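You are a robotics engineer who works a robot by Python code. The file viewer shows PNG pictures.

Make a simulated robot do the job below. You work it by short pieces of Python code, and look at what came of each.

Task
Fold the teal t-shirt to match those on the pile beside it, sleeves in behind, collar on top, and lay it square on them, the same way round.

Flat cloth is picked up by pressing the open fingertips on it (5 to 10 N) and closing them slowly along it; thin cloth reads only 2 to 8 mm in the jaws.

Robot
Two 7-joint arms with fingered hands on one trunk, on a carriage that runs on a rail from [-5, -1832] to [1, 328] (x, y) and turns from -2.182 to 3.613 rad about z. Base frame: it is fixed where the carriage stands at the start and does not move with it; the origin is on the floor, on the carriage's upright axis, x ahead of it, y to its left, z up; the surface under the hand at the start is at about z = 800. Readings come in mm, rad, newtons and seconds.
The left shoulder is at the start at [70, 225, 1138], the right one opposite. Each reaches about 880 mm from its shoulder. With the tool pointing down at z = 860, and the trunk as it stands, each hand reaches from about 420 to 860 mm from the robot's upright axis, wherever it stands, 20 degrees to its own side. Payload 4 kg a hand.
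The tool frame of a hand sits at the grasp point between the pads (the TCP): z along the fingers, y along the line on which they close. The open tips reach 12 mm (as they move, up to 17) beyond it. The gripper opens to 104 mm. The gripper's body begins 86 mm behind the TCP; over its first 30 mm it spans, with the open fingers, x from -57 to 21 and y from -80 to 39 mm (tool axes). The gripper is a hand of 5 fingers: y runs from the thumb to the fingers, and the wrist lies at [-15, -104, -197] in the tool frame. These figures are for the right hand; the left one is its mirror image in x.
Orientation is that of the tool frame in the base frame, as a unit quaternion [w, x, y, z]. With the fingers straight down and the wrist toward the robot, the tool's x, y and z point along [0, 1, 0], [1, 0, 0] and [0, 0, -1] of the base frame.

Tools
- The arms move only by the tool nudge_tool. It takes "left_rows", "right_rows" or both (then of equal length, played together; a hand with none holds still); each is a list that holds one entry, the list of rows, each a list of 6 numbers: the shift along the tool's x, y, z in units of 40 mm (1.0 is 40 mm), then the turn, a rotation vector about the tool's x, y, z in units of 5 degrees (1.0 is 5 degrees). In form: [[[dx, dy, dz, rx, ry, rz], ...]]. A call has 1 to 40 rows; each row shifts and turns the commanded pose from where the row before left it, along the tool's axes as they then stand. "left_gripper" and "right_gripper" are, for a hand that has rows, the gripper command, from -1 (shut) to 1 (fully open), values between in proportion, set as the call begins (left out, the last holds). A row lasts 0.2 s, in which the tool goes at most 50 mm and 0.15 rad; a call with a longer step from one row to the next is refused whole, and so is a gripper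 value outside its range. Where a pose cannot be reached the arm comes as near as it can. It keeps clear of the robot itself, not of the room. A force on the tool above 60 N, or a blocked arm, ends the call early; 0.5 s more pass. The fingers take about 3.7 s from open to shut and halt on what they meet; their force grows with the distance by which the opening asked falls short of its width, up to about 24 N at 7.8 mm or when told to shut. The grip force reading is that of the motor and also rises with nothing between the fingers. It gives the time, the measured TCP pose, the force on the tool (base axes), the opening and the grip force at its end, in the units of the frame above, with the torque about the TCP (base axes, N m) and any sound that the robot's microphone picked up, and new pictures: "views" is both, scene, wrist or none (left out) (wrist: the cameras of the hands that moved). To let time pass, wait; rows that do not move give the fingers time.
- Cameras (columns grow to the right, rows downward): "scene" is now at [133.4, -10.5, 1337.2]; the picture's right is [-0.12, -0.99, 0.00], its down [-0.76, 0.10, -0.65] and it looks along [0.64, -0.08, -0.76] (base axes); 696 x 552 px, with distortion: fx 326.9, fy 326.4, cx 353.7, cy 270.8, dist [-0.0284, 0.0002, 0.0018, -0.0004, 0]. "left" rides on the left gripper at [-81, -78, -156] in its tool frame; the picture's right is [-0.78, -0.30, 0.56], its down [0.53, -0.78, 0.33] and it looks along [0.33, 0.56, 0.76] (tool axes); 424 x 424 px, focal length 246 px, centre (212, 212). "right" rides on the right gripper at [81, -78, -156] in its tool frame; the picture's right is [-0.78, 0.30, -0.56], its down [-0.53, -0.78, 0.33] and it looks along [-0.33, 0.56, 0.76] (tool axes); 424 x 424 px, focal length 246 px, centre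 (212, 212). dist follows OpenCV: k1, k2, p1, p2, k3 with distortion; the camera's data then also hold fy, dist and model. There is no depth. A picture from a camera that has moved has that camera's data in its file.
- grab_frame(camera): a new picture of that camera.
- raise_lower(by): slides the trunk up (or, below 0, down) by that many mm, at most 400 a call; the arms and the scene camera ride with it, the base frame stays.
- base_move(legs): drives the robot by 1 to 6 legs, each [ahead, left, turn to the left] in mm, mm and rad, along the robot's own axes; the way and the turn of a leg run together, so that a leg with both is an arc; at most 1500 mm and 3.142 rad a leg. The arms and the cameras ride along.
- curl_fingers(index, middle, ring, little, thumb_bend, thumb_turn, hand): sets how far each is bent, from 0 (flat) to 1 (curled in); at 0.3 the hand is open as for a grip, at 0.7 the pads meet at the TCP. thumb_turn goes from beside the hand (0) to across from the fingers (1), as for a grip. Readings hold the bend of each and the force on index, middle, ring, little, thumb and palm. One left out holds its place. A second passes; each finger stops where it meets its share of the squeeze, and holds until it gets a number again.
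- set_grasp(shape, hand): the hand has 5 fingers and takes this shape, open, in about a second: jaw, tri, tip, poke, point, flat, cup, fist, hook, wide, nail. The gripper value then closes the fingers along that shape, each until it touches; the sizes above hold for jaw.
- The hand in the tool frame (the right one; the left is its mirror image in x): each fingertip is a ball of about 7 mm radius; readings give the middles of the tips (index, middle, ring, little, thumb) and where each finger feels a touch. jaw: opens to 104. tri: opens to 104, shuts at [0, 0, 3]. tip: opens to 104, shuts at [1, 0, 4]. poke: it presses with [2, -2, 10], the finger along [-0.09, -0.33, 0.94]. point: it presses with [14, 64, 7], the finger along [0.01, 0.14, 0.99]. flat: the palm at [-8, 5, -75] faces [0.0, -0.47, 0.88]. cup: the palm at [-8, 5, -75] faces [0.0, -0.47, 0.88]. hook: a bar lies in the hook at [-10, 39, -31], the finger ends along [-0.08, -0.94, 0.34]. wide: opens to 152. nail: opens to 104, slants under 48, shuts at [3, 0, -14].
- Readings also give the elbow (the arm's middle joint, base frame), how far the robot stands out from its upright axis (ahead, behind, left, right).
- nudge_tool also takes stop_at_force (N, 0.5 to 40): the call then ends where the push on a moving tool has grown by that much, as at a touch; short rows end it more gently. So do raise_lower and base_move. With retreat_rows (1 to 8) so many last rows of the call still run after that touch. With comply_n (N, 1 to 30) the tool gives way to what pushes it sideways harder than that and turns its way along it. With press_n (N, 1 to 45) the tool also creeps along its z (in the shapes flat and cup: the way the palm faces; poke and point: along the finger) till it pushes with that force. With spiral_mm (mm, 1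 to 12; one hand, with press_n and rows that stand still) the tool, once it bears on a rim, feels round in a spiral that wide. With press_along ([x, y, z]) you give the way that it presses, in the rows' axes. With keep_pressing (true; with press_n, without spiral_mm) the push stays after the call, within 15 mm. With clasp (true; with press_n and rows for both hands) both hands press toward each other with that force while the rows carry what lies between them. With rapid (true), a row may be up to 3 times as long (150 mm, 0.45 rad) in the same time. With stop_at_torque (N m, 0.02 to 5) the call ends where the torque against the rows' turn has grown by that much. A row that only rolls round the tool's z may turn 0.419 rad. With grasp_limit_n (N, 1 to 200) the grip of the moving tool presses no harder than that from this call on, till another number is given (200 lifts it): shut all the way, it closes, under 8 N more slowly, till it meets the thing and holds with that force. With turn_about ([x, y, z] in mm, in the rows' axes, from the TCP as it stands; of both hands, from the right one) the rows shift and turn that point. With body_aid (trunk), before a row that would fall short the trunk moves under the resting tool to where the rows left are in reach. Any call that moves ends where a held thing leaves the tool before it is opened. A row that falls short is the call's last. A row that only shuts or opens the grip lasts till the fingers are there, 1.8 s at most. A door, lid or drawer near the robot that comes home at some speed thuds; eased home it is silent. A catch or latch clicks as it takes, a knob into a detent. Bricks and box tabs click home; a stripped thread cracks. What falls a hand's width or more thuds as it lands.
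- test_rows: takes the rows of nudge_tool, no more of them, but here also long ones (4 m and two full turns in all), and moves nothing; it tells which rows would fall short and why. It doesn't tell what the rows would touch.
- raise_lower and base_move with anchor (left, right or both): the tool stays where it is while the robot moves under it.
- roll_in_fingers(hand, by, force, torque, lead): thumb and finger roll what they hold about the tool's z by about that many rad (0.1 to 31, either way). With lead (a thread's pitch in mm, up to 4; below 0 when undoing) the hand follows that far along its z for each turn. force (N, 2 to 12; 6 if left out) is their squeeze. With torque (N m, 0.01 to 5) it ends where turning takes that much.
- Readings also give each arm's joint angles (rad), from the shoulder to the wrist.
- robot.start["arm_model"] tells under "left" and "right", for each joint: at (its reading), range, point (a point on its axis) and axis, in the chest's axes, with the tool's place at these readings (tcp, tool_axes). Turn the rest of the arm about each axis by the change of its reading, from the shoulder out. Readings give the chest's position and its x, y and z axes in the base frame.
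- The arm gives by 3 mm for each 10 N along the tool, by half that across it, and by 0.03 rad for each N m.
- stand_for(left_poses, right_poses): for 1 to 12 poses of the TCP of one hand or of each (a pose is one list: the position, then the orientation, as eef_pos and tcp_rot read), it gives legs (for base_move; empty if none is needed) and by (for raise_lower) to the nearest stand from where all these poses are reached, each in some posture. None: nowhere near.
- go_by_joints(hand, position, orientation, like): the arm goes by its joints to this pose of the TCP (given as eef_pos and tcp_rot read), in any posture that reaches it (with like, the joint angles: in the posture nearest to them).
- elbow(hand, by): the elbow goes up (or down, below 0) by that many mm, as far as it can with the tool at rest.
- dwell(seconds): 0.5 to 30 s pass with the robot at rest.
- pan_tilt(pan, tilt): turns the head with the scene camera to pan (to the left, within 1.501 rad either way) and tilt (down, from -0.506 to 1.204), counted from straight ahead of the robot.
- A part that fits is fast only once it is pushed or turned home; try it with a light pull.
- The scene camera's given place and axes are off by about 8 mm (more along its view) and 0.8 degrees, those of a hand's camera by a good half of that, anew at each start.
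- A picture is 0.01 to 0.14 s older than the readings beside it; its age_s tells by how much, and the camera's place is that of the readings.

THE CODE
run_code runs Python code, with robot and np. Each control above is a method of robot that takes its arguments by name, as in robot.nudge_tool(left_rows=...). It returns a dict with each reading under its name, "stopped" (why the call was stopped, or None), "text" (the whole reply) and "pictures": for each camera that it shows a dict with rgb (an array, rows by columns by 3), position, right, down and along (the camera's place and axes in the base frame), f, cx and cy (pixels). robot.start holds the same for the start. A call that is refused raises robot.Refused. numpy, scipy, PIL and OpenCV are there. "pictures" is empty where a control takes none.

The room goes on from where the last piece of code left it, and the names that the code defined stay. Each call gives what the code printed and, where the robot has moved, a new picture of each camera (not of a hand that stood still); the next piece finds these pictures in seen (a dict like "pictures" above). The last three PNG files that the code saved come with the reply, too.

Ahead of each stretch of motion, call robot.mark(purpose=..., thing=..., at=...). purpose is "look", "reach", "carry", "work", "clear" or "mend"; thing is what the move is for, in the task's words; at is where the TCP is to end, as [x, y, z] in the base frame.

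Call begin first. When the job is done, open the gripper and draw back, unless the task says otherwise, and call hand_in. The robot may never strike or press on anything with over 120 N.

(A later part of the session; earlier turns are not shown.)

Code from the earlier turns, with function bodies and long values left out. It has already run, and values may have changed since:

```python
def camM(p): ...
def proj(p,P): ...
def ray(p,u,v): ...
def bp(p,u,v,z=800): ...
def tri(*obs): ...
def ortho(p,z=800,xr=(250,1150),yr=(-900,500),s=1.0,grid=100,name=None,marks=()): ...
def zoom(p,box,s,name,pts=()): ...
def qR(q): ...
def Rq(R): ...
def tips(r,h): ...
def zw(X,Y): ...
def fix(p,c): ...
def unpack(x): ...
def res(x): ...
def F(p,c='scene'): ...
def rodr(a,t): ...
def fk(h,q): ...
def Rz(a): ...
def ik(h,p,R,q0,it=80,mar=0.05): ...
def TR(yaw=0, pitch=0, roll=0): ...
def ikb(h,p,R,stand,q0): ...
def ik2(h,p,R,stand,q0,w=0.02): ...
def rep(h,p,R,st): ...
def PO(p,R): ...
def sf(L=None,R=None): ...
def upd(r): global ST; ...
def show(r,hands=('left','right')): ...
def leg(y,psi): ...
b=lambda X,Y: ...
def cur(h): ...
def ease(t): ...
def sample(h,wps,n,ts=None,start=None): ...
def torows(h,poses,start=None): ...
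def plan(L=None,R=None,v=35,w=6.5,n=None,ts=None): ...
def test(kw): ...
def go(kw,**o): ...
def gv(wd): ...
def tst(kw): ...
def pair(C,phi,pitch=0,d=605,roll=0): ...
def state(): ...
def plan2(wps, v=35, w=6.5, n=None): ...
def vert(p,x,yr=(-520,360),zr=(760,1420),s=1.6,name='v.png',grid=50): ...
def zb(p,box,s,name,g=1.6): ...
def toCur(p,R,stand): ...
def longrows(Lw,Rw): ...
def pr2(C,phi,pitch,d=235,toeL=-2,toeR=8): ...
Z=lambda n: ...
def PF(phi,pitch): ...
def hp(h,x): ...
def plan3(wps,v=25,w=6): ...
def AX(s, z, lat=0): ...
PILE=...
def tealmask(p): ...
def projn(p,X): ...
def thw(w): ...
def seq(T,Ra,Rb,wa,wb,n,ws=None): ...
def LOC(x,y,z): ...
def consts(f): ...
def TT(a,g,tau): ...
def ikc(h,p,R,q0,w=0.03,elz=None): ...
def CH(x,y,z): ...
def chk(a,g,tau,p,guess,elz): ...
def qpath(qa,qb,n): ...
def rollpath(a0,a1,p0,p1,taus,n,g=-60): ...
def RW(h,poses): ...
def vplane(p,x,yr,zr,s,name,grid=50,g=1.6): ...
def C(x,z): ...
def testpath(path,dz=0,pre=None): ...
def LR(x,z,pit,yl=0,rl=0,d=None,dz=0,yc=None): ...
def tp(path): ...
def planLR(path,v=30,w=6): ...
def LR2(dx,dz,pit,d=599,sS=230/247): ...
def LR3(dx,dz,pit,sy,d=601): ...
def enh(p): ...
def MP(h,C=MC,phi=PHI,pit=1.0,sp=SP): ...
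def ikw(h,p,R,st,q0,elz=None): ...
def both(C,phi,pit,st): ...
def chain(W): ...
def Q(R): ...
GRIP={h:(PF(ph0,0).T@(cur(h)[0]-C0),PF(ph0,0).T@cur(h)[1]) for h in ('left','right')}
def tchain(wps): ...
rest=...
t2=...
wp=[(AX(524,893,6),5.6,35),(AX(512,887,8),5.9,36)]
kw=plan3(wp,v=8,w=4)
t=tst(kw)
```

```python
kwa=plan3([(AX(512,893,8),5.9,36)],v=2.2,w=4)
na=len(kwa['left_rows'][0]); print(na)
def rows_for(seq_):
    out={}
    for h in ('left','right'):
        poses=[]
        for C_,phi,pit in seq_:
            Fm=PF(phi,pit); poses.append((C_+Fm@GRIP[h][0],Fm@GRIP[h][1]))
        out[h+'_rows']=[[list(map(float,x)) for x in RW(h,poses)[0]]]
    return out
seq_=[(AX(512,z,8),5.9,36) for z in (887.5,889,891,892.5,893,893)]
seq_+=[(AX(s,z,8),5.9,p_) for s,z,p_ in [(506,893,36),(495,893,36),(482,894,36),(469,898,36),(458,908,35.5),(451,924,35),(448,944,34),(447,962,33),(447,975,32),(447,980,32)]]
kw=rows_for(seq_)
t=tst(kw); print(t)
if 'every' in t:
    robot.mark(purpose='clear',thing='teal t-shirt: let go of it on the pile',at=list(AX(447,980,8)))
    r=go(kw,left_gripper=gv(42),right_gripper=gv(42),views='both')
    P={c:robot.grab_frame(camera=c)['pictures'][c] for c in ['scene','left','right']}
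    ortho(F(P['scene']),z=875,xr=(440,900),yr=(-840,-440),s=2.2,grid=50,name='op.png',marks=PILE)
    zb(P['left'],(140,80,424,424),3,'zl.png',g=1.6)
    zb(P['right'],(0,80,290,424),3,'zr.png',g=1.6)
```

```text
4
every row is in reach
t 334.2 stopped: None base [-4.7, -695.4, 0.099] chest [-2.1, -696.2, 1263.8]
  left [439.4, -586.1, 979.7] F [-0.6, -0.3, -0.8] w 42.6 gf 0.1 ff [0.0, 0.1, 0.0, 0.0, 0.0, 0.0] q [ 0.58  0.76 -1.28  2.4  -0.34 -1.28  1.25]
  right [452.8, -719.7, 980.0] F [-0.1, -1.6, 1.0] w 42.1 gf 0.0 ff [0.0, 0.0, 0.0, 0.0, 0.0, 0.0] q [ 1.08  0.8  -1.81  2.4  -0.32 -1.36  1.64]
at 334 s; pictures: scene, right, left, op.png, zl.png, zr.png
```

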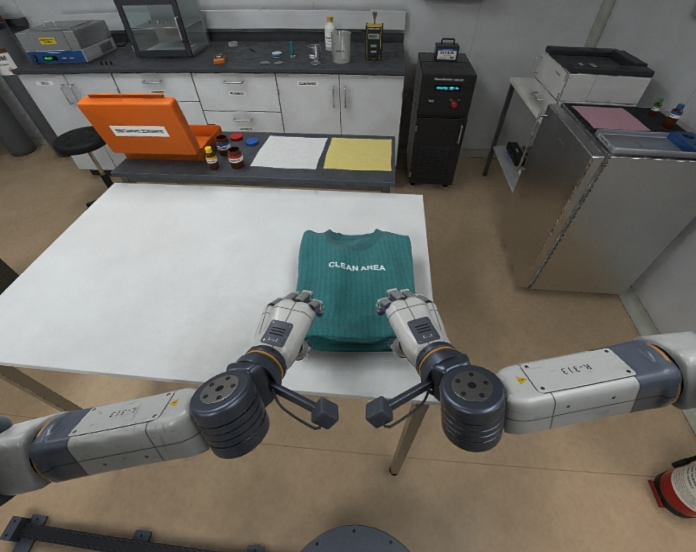

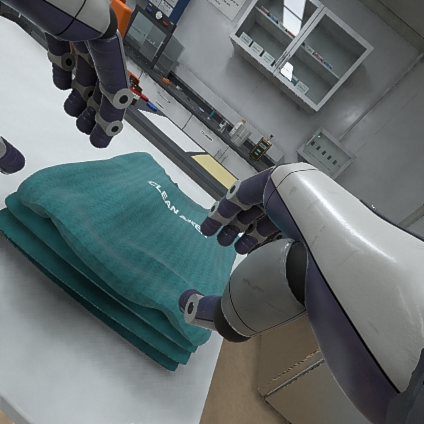

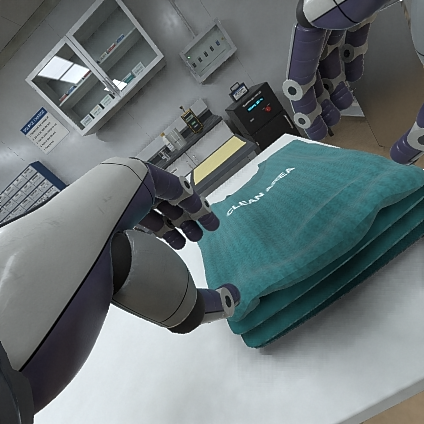

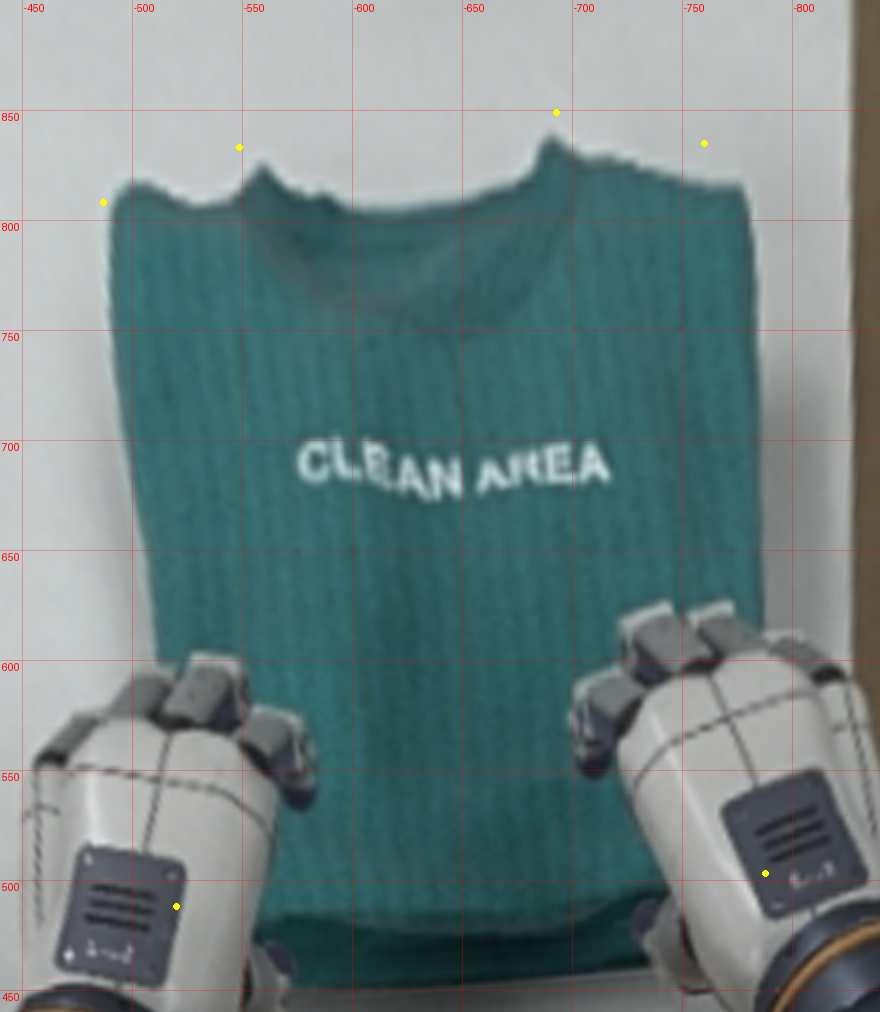

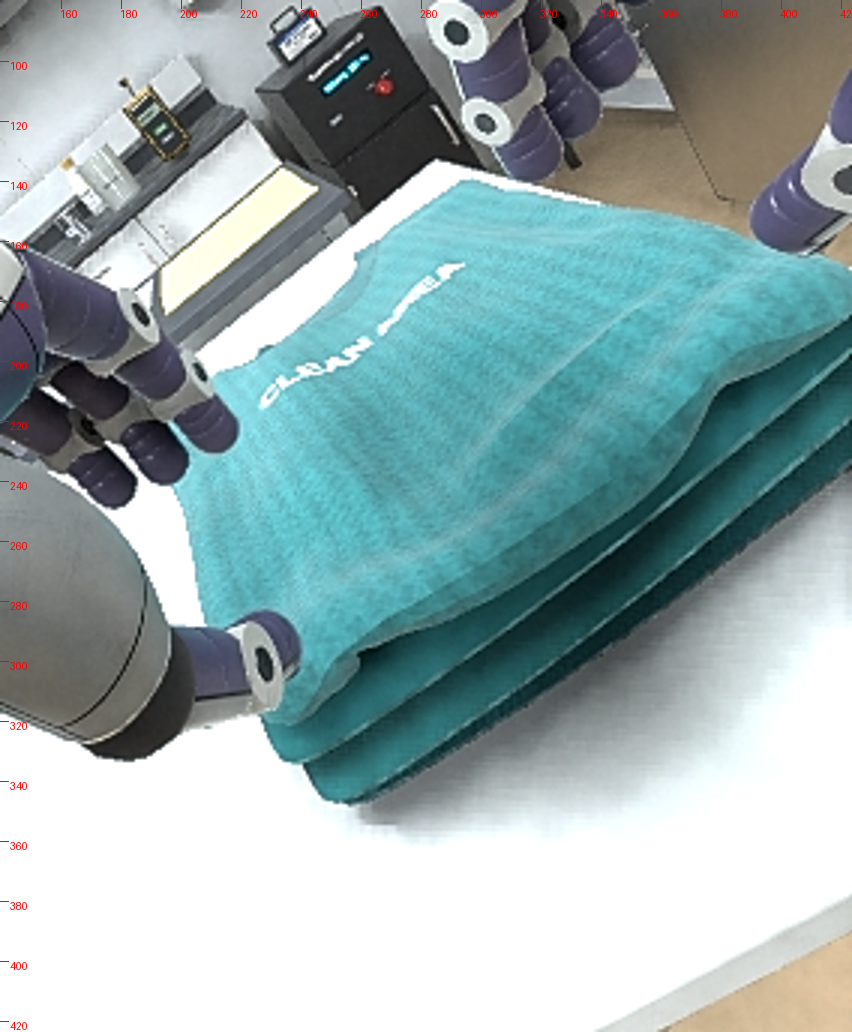

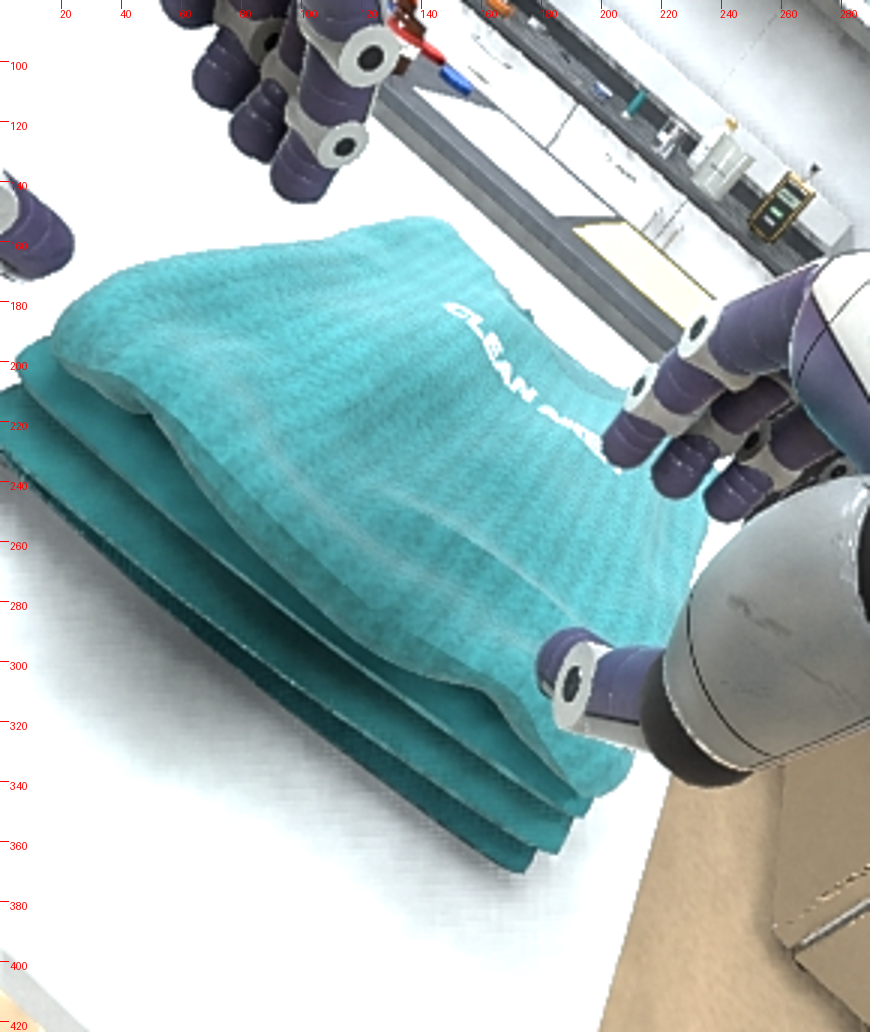

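```python
ps,pl,pr=F(P['scene']),F(P['left'],'left'),F(P['right'],'right')
zb(P['scene'],(290,215,420,300),9,'zs.png',g=1.6)
zb(P['left'],(200,125,340,230),8,'zl.png',g=1.4)
zb(P['right'],(110,140,240,250),8,'zr.png',g=1.4)
```

```text
at 334 s; pictures: zs.png, zl.png, zr.png
```

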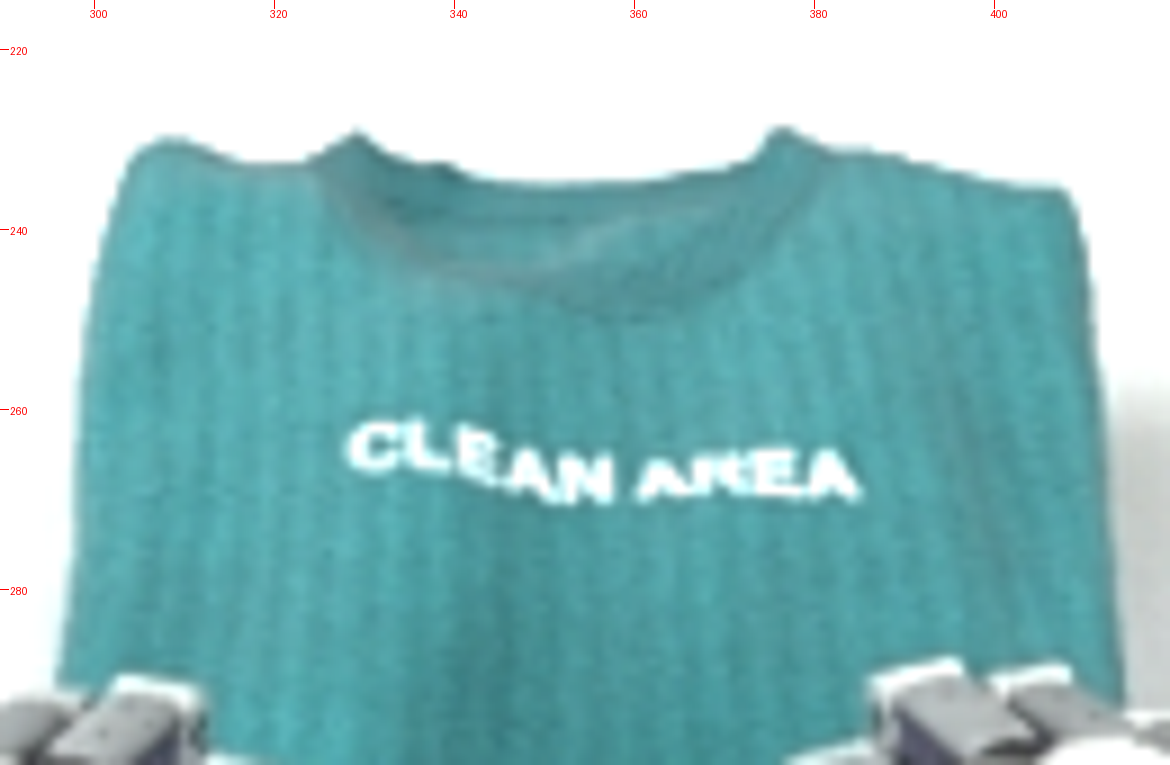

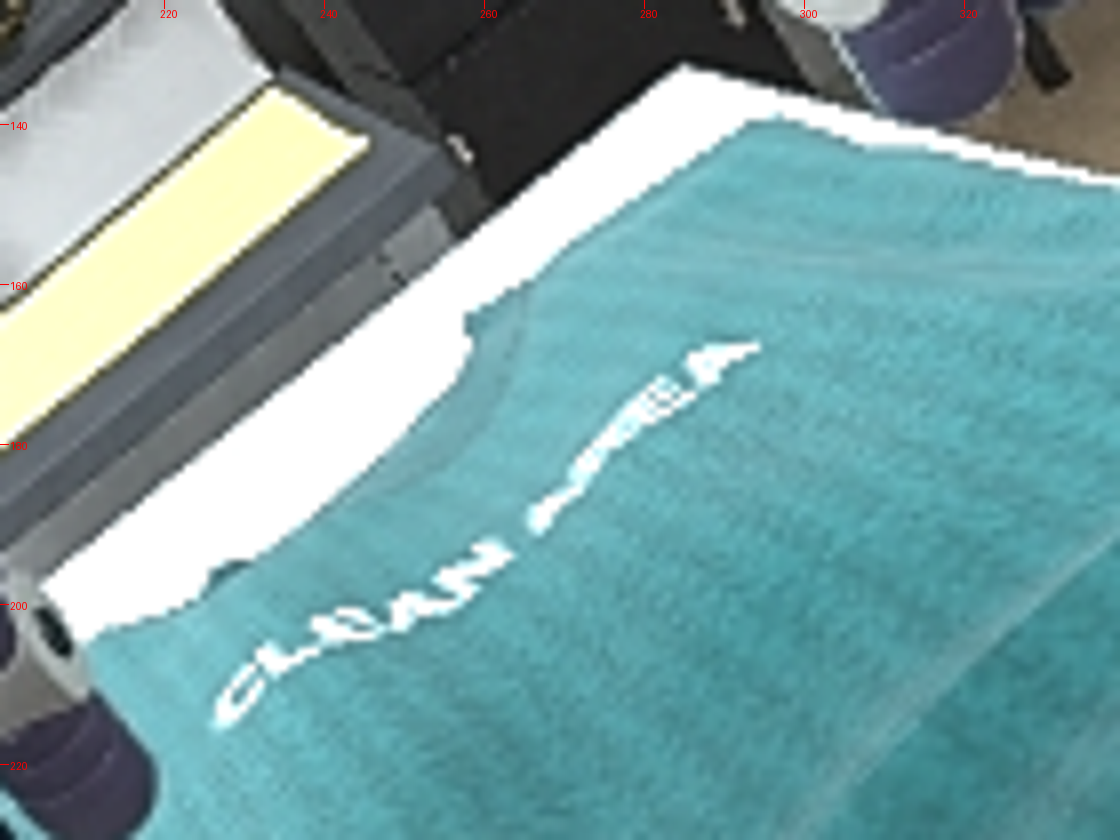

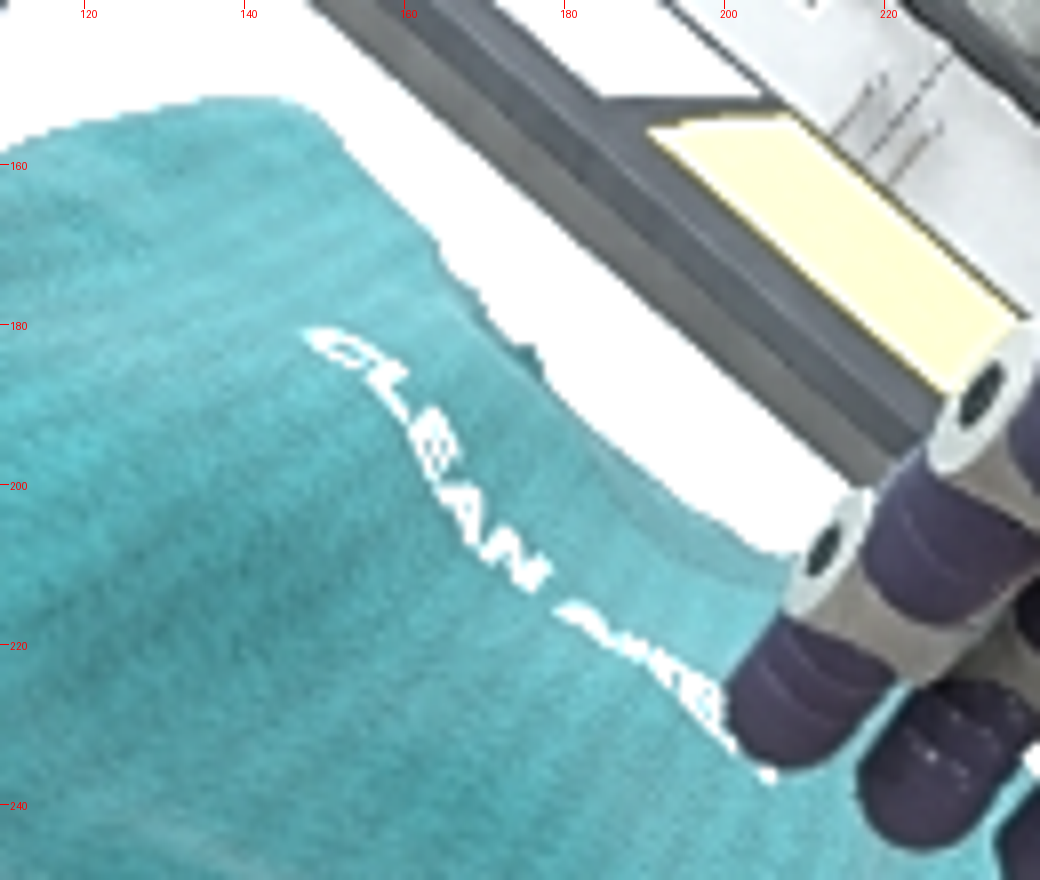

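```python
pts={'C':((331,264),(229,211.5),(151.5,182.5)),'E':((342.5,265),(242.5,202),(163.5,195)),'N':((354,267.5),(259,195),(174.5,209)),'A2':((363.5,268),(268,187.5),(182,216.5)),'E2':((375,267),(282.5,174),(196.5,227)),'A3':((382,267.5),(289,169),None)}
for k,(a,b,c) in pts.items():
    o=[(ps,*a),(pl,*b)]+([(pr,*c)] if c else [])
    X,e=tri(*o); print(k,np.round(X),e)
print('R tip',tri((ps,376.5,228.7),(pl,258,163.5)))
print('R sh',tri((ps,408,235.5),(pl,297,138.7)))
print('L sh',tri((ps,308,230),(pr,145,151.7)))
```

```text
C [ 671. -585.  895.] [1.1, 1.1, 2.1]
E [ 673. -613.  892.] [0.4, 1.7, 2.1]
N [ 675. -642.  884.] [0.9, 1.0, 0.7]
A2 [ 675. -663.  884.] [1.9, 1.3, 2.6]
E2 [ 677. -693.  886.] [1.3, 2.6, 2.5]
A3 [ 678. -709.  887.] [0.3, 0.3]
R tip (array([ 839.974, -688.789,  872.415]), [1.7, 1.7])
R sh (array([ 819.531, -780.478,  869.421]), [2.7, 2.7])
L sh (array([ 802.005, -496.972,  881.66 ]), [7.7, 7.7])
at 334 s; pictures: none, as the robot has not moved
```

```python
Lw=[(np.array([440,-385,985.]),TR(-42,24,-6))]; Rw=[(np.array([480,-915,985.]),TR(52,24,6))]
kw=plan(L=Lw,R=Rw,v=28,w=5)
t=tst(kw); print(t,len(kw['left_rows'][0]))
if 'every' in t:
    robot.mark(purpose='clear',thing='teal t-shirt: hands clear of the pile',at=list(Lw[0][0]))
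    r=go(kw,left_gripper=1,right_gripper=1,views='both')
    P={c:robot.grab_frame(camera=c)['pictures'][c] for c in ['scene','left','right']}
    ortho(F(P['scene']),z=875,xr=(420,900),yr=(-840,-440),s=2.2,grid=50,name='op.png',marks=PILE)
    zb(P['left'],(200,40,424,330),4,'zl.png',g=1.7)
    zb(P['right'],(0,40,230,330),4,'zr.png',g=1.7)
```

```text
every row is in reach 10
t 341.3 stopped: None base [-4.7, -695.4, 0.099] chest [-2.1, -696.0, 1264.3]
  left [439.7, -385.2, 984.3] F [0.6, 0.0, -0.4] w 97.2 gf 0.1 ff [0.0, 0.0, 0.0, 0.0, 0.0, 0.0] q [-0.04  1.21 -0.17  1.99  1.89 -0.64 -0.75]
  right [481.8, -914.5, 984.7] F [-0.1, -1.3, 0.6] w 96.3 gf 0.2 ff [0.0, 0.0, 0.0, 0.0, 0.0, 0.0] q [-0.16  1.2  -0.06  2.04  1.84 -0.63 -0.72]
at 344 s; pictures: scene, right, left, op.png, zl.png, zr.png
```

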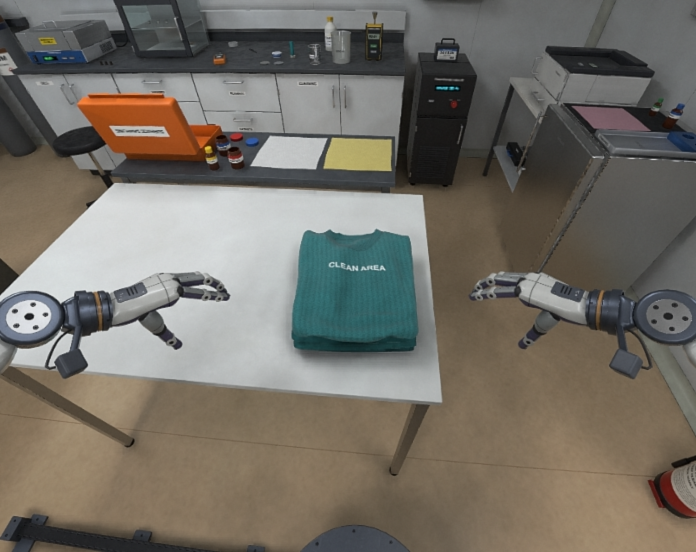

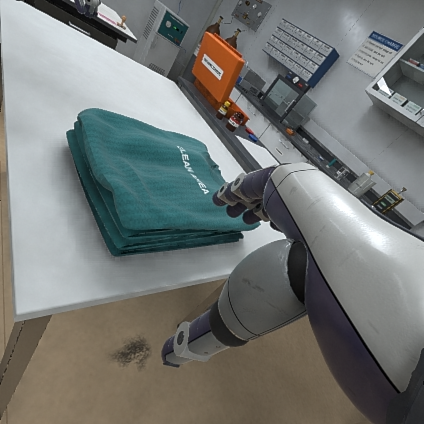

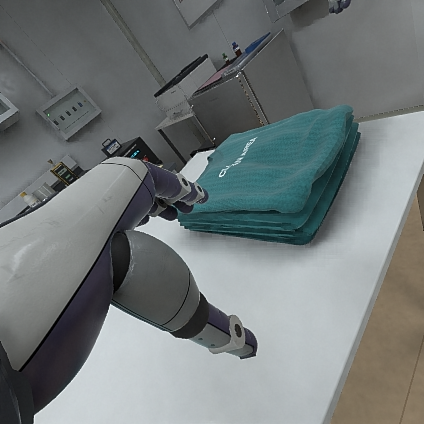

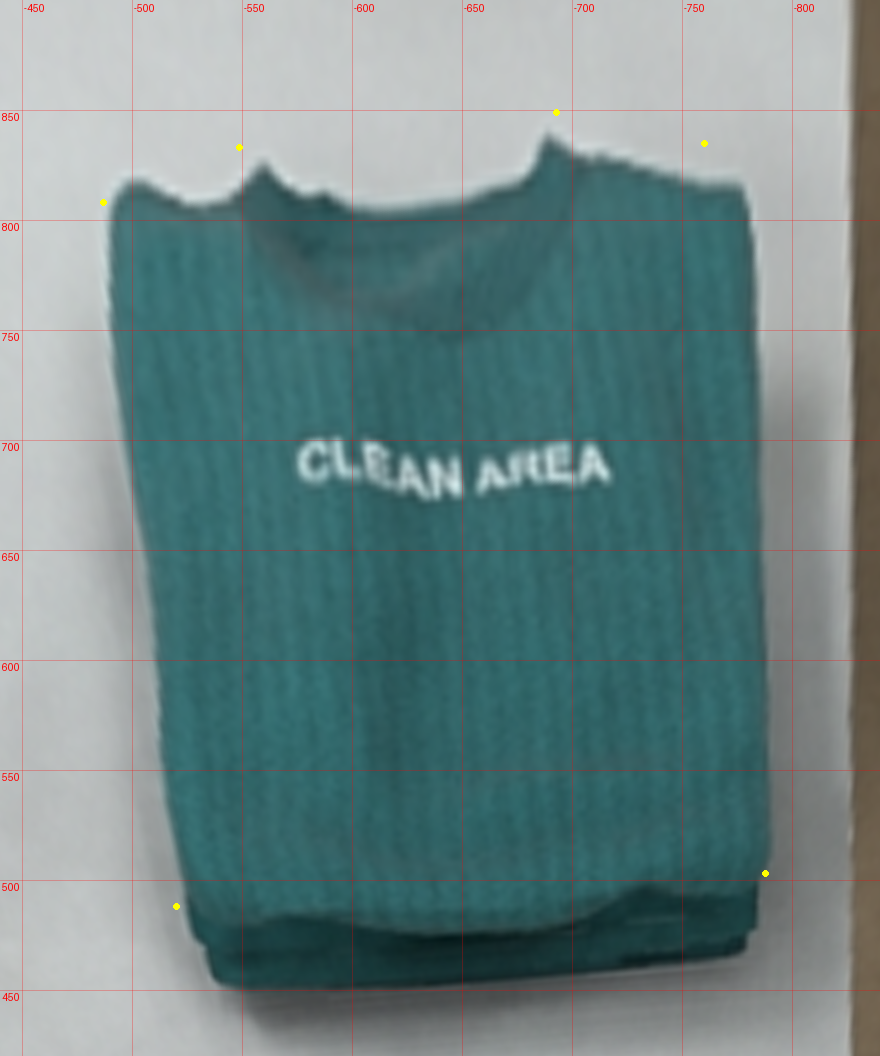

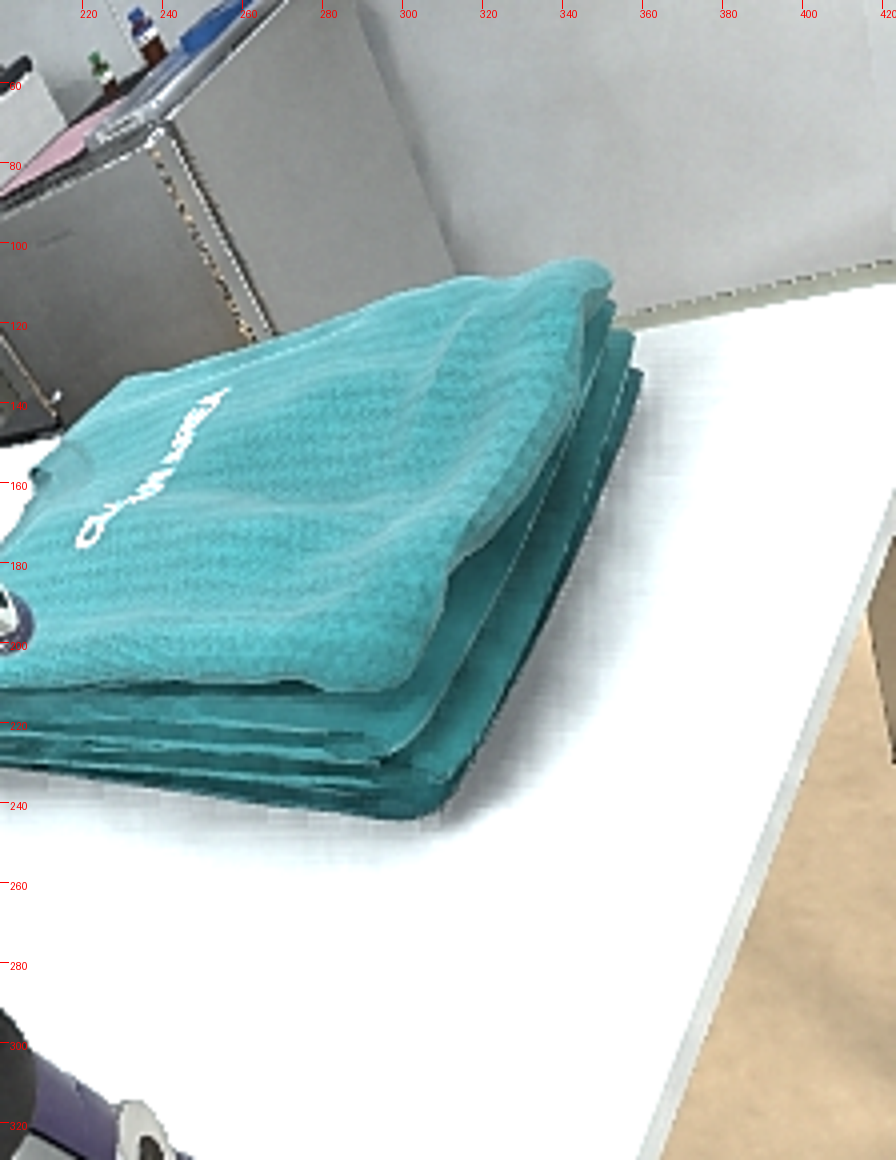

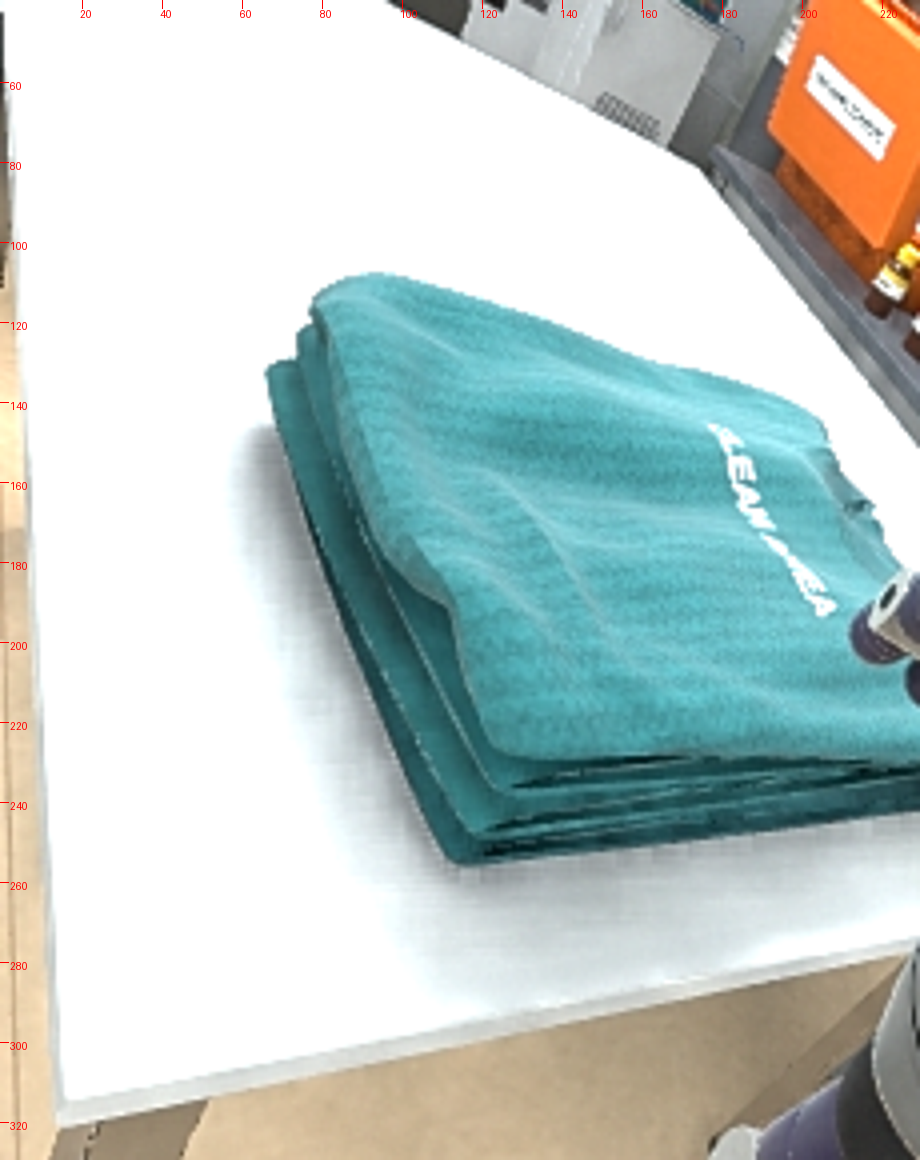

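```python
ps,pl,pr=F(P['scene']),F(P['left'],'left'),F(P['right'],'right')
def ray_y(p,u,v,y):
    a=bp(p,u,v,800); c=np.array(p['position']); t=(y-c[1])/(a[1]-c[1]); return c+t*(a-c)
print('left side profile (right cam)')
for (u,v,ye) in [(82,111,-524),(95,108,-518),(120,114,-512),(140,121,-508),(165,131,-500),(185,135,-494),(203,142,-490)]:
    print([np.round(ray_y(pr,u,v,ye-d)) for d in (12,30)])
print('right side profile (left cam)')
for (u,v,ye) in [(350,106,-789),(342,104,-789),(328,109,-789),(315,108,-788),(290,117,-787),(260,128,-785),(232,133.5,-782)]:
    print([np.round(ray_y(pl,u,v,ye+d)) for d in (12,30)])
print('C',tri((ps,331,264),(pl,222,173),(pr,179.5,148)))
print('A',tri((ps,382,267.5),(pl,253,139),(pr,205,191)))
```

```text
left side profile (right cam)
[array([ 488., -536.,  881.]), array([ 483., -554.,  890.])]
[array([ 508., -530.,  892.]), array([ 502., -548.,  900.])]
[array([ 555., -524.,  894.]), array([ 547., -542.,  902.])]
[array([ 600., -520.,  892.]), array([ 591., -538.,  900.])]
[array([ 669., -512.,  885.]), array([ 657., -530.,  894.])]
[array([ 729., -506.,  890.]), array([ 715., -524.,  898.])]
[array([ 795., -502.,  886.]), array([ 779., -520.,  894.])]
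right side profile (left cam)
[array([ 504., -777.,  873.]), array([ 495., -759.,  882.])]
[array([ 516., -777.,  880.]), array([ 507., -759.,  889.])]
[array([ 542., -777.,  877.]), array([ 532., -759.,  886.])]
[array([ 564., -776.,  886.]), array([ 553., -758.,  895.])]
[array([ 622., -775.,  881.]), array([ 608., -757.,  890.])]
[array([ 708., -773.,  873.]), array([ 691., -755.,  883.])]
[array([ 802., -770.,  878.]), array([ 781., -752.,  887.])]
C (array([ 671.606, -586.1  ,  894.708]), [0.9, 1.1, 1.7])
A (array([ 679.713, -708.992,  884.915]), [0.5, 0.2, 0.6])
at 344 s; pictures: none, as the robot has not moved
```

Request:
hand_in()

```text
Handed in.
```

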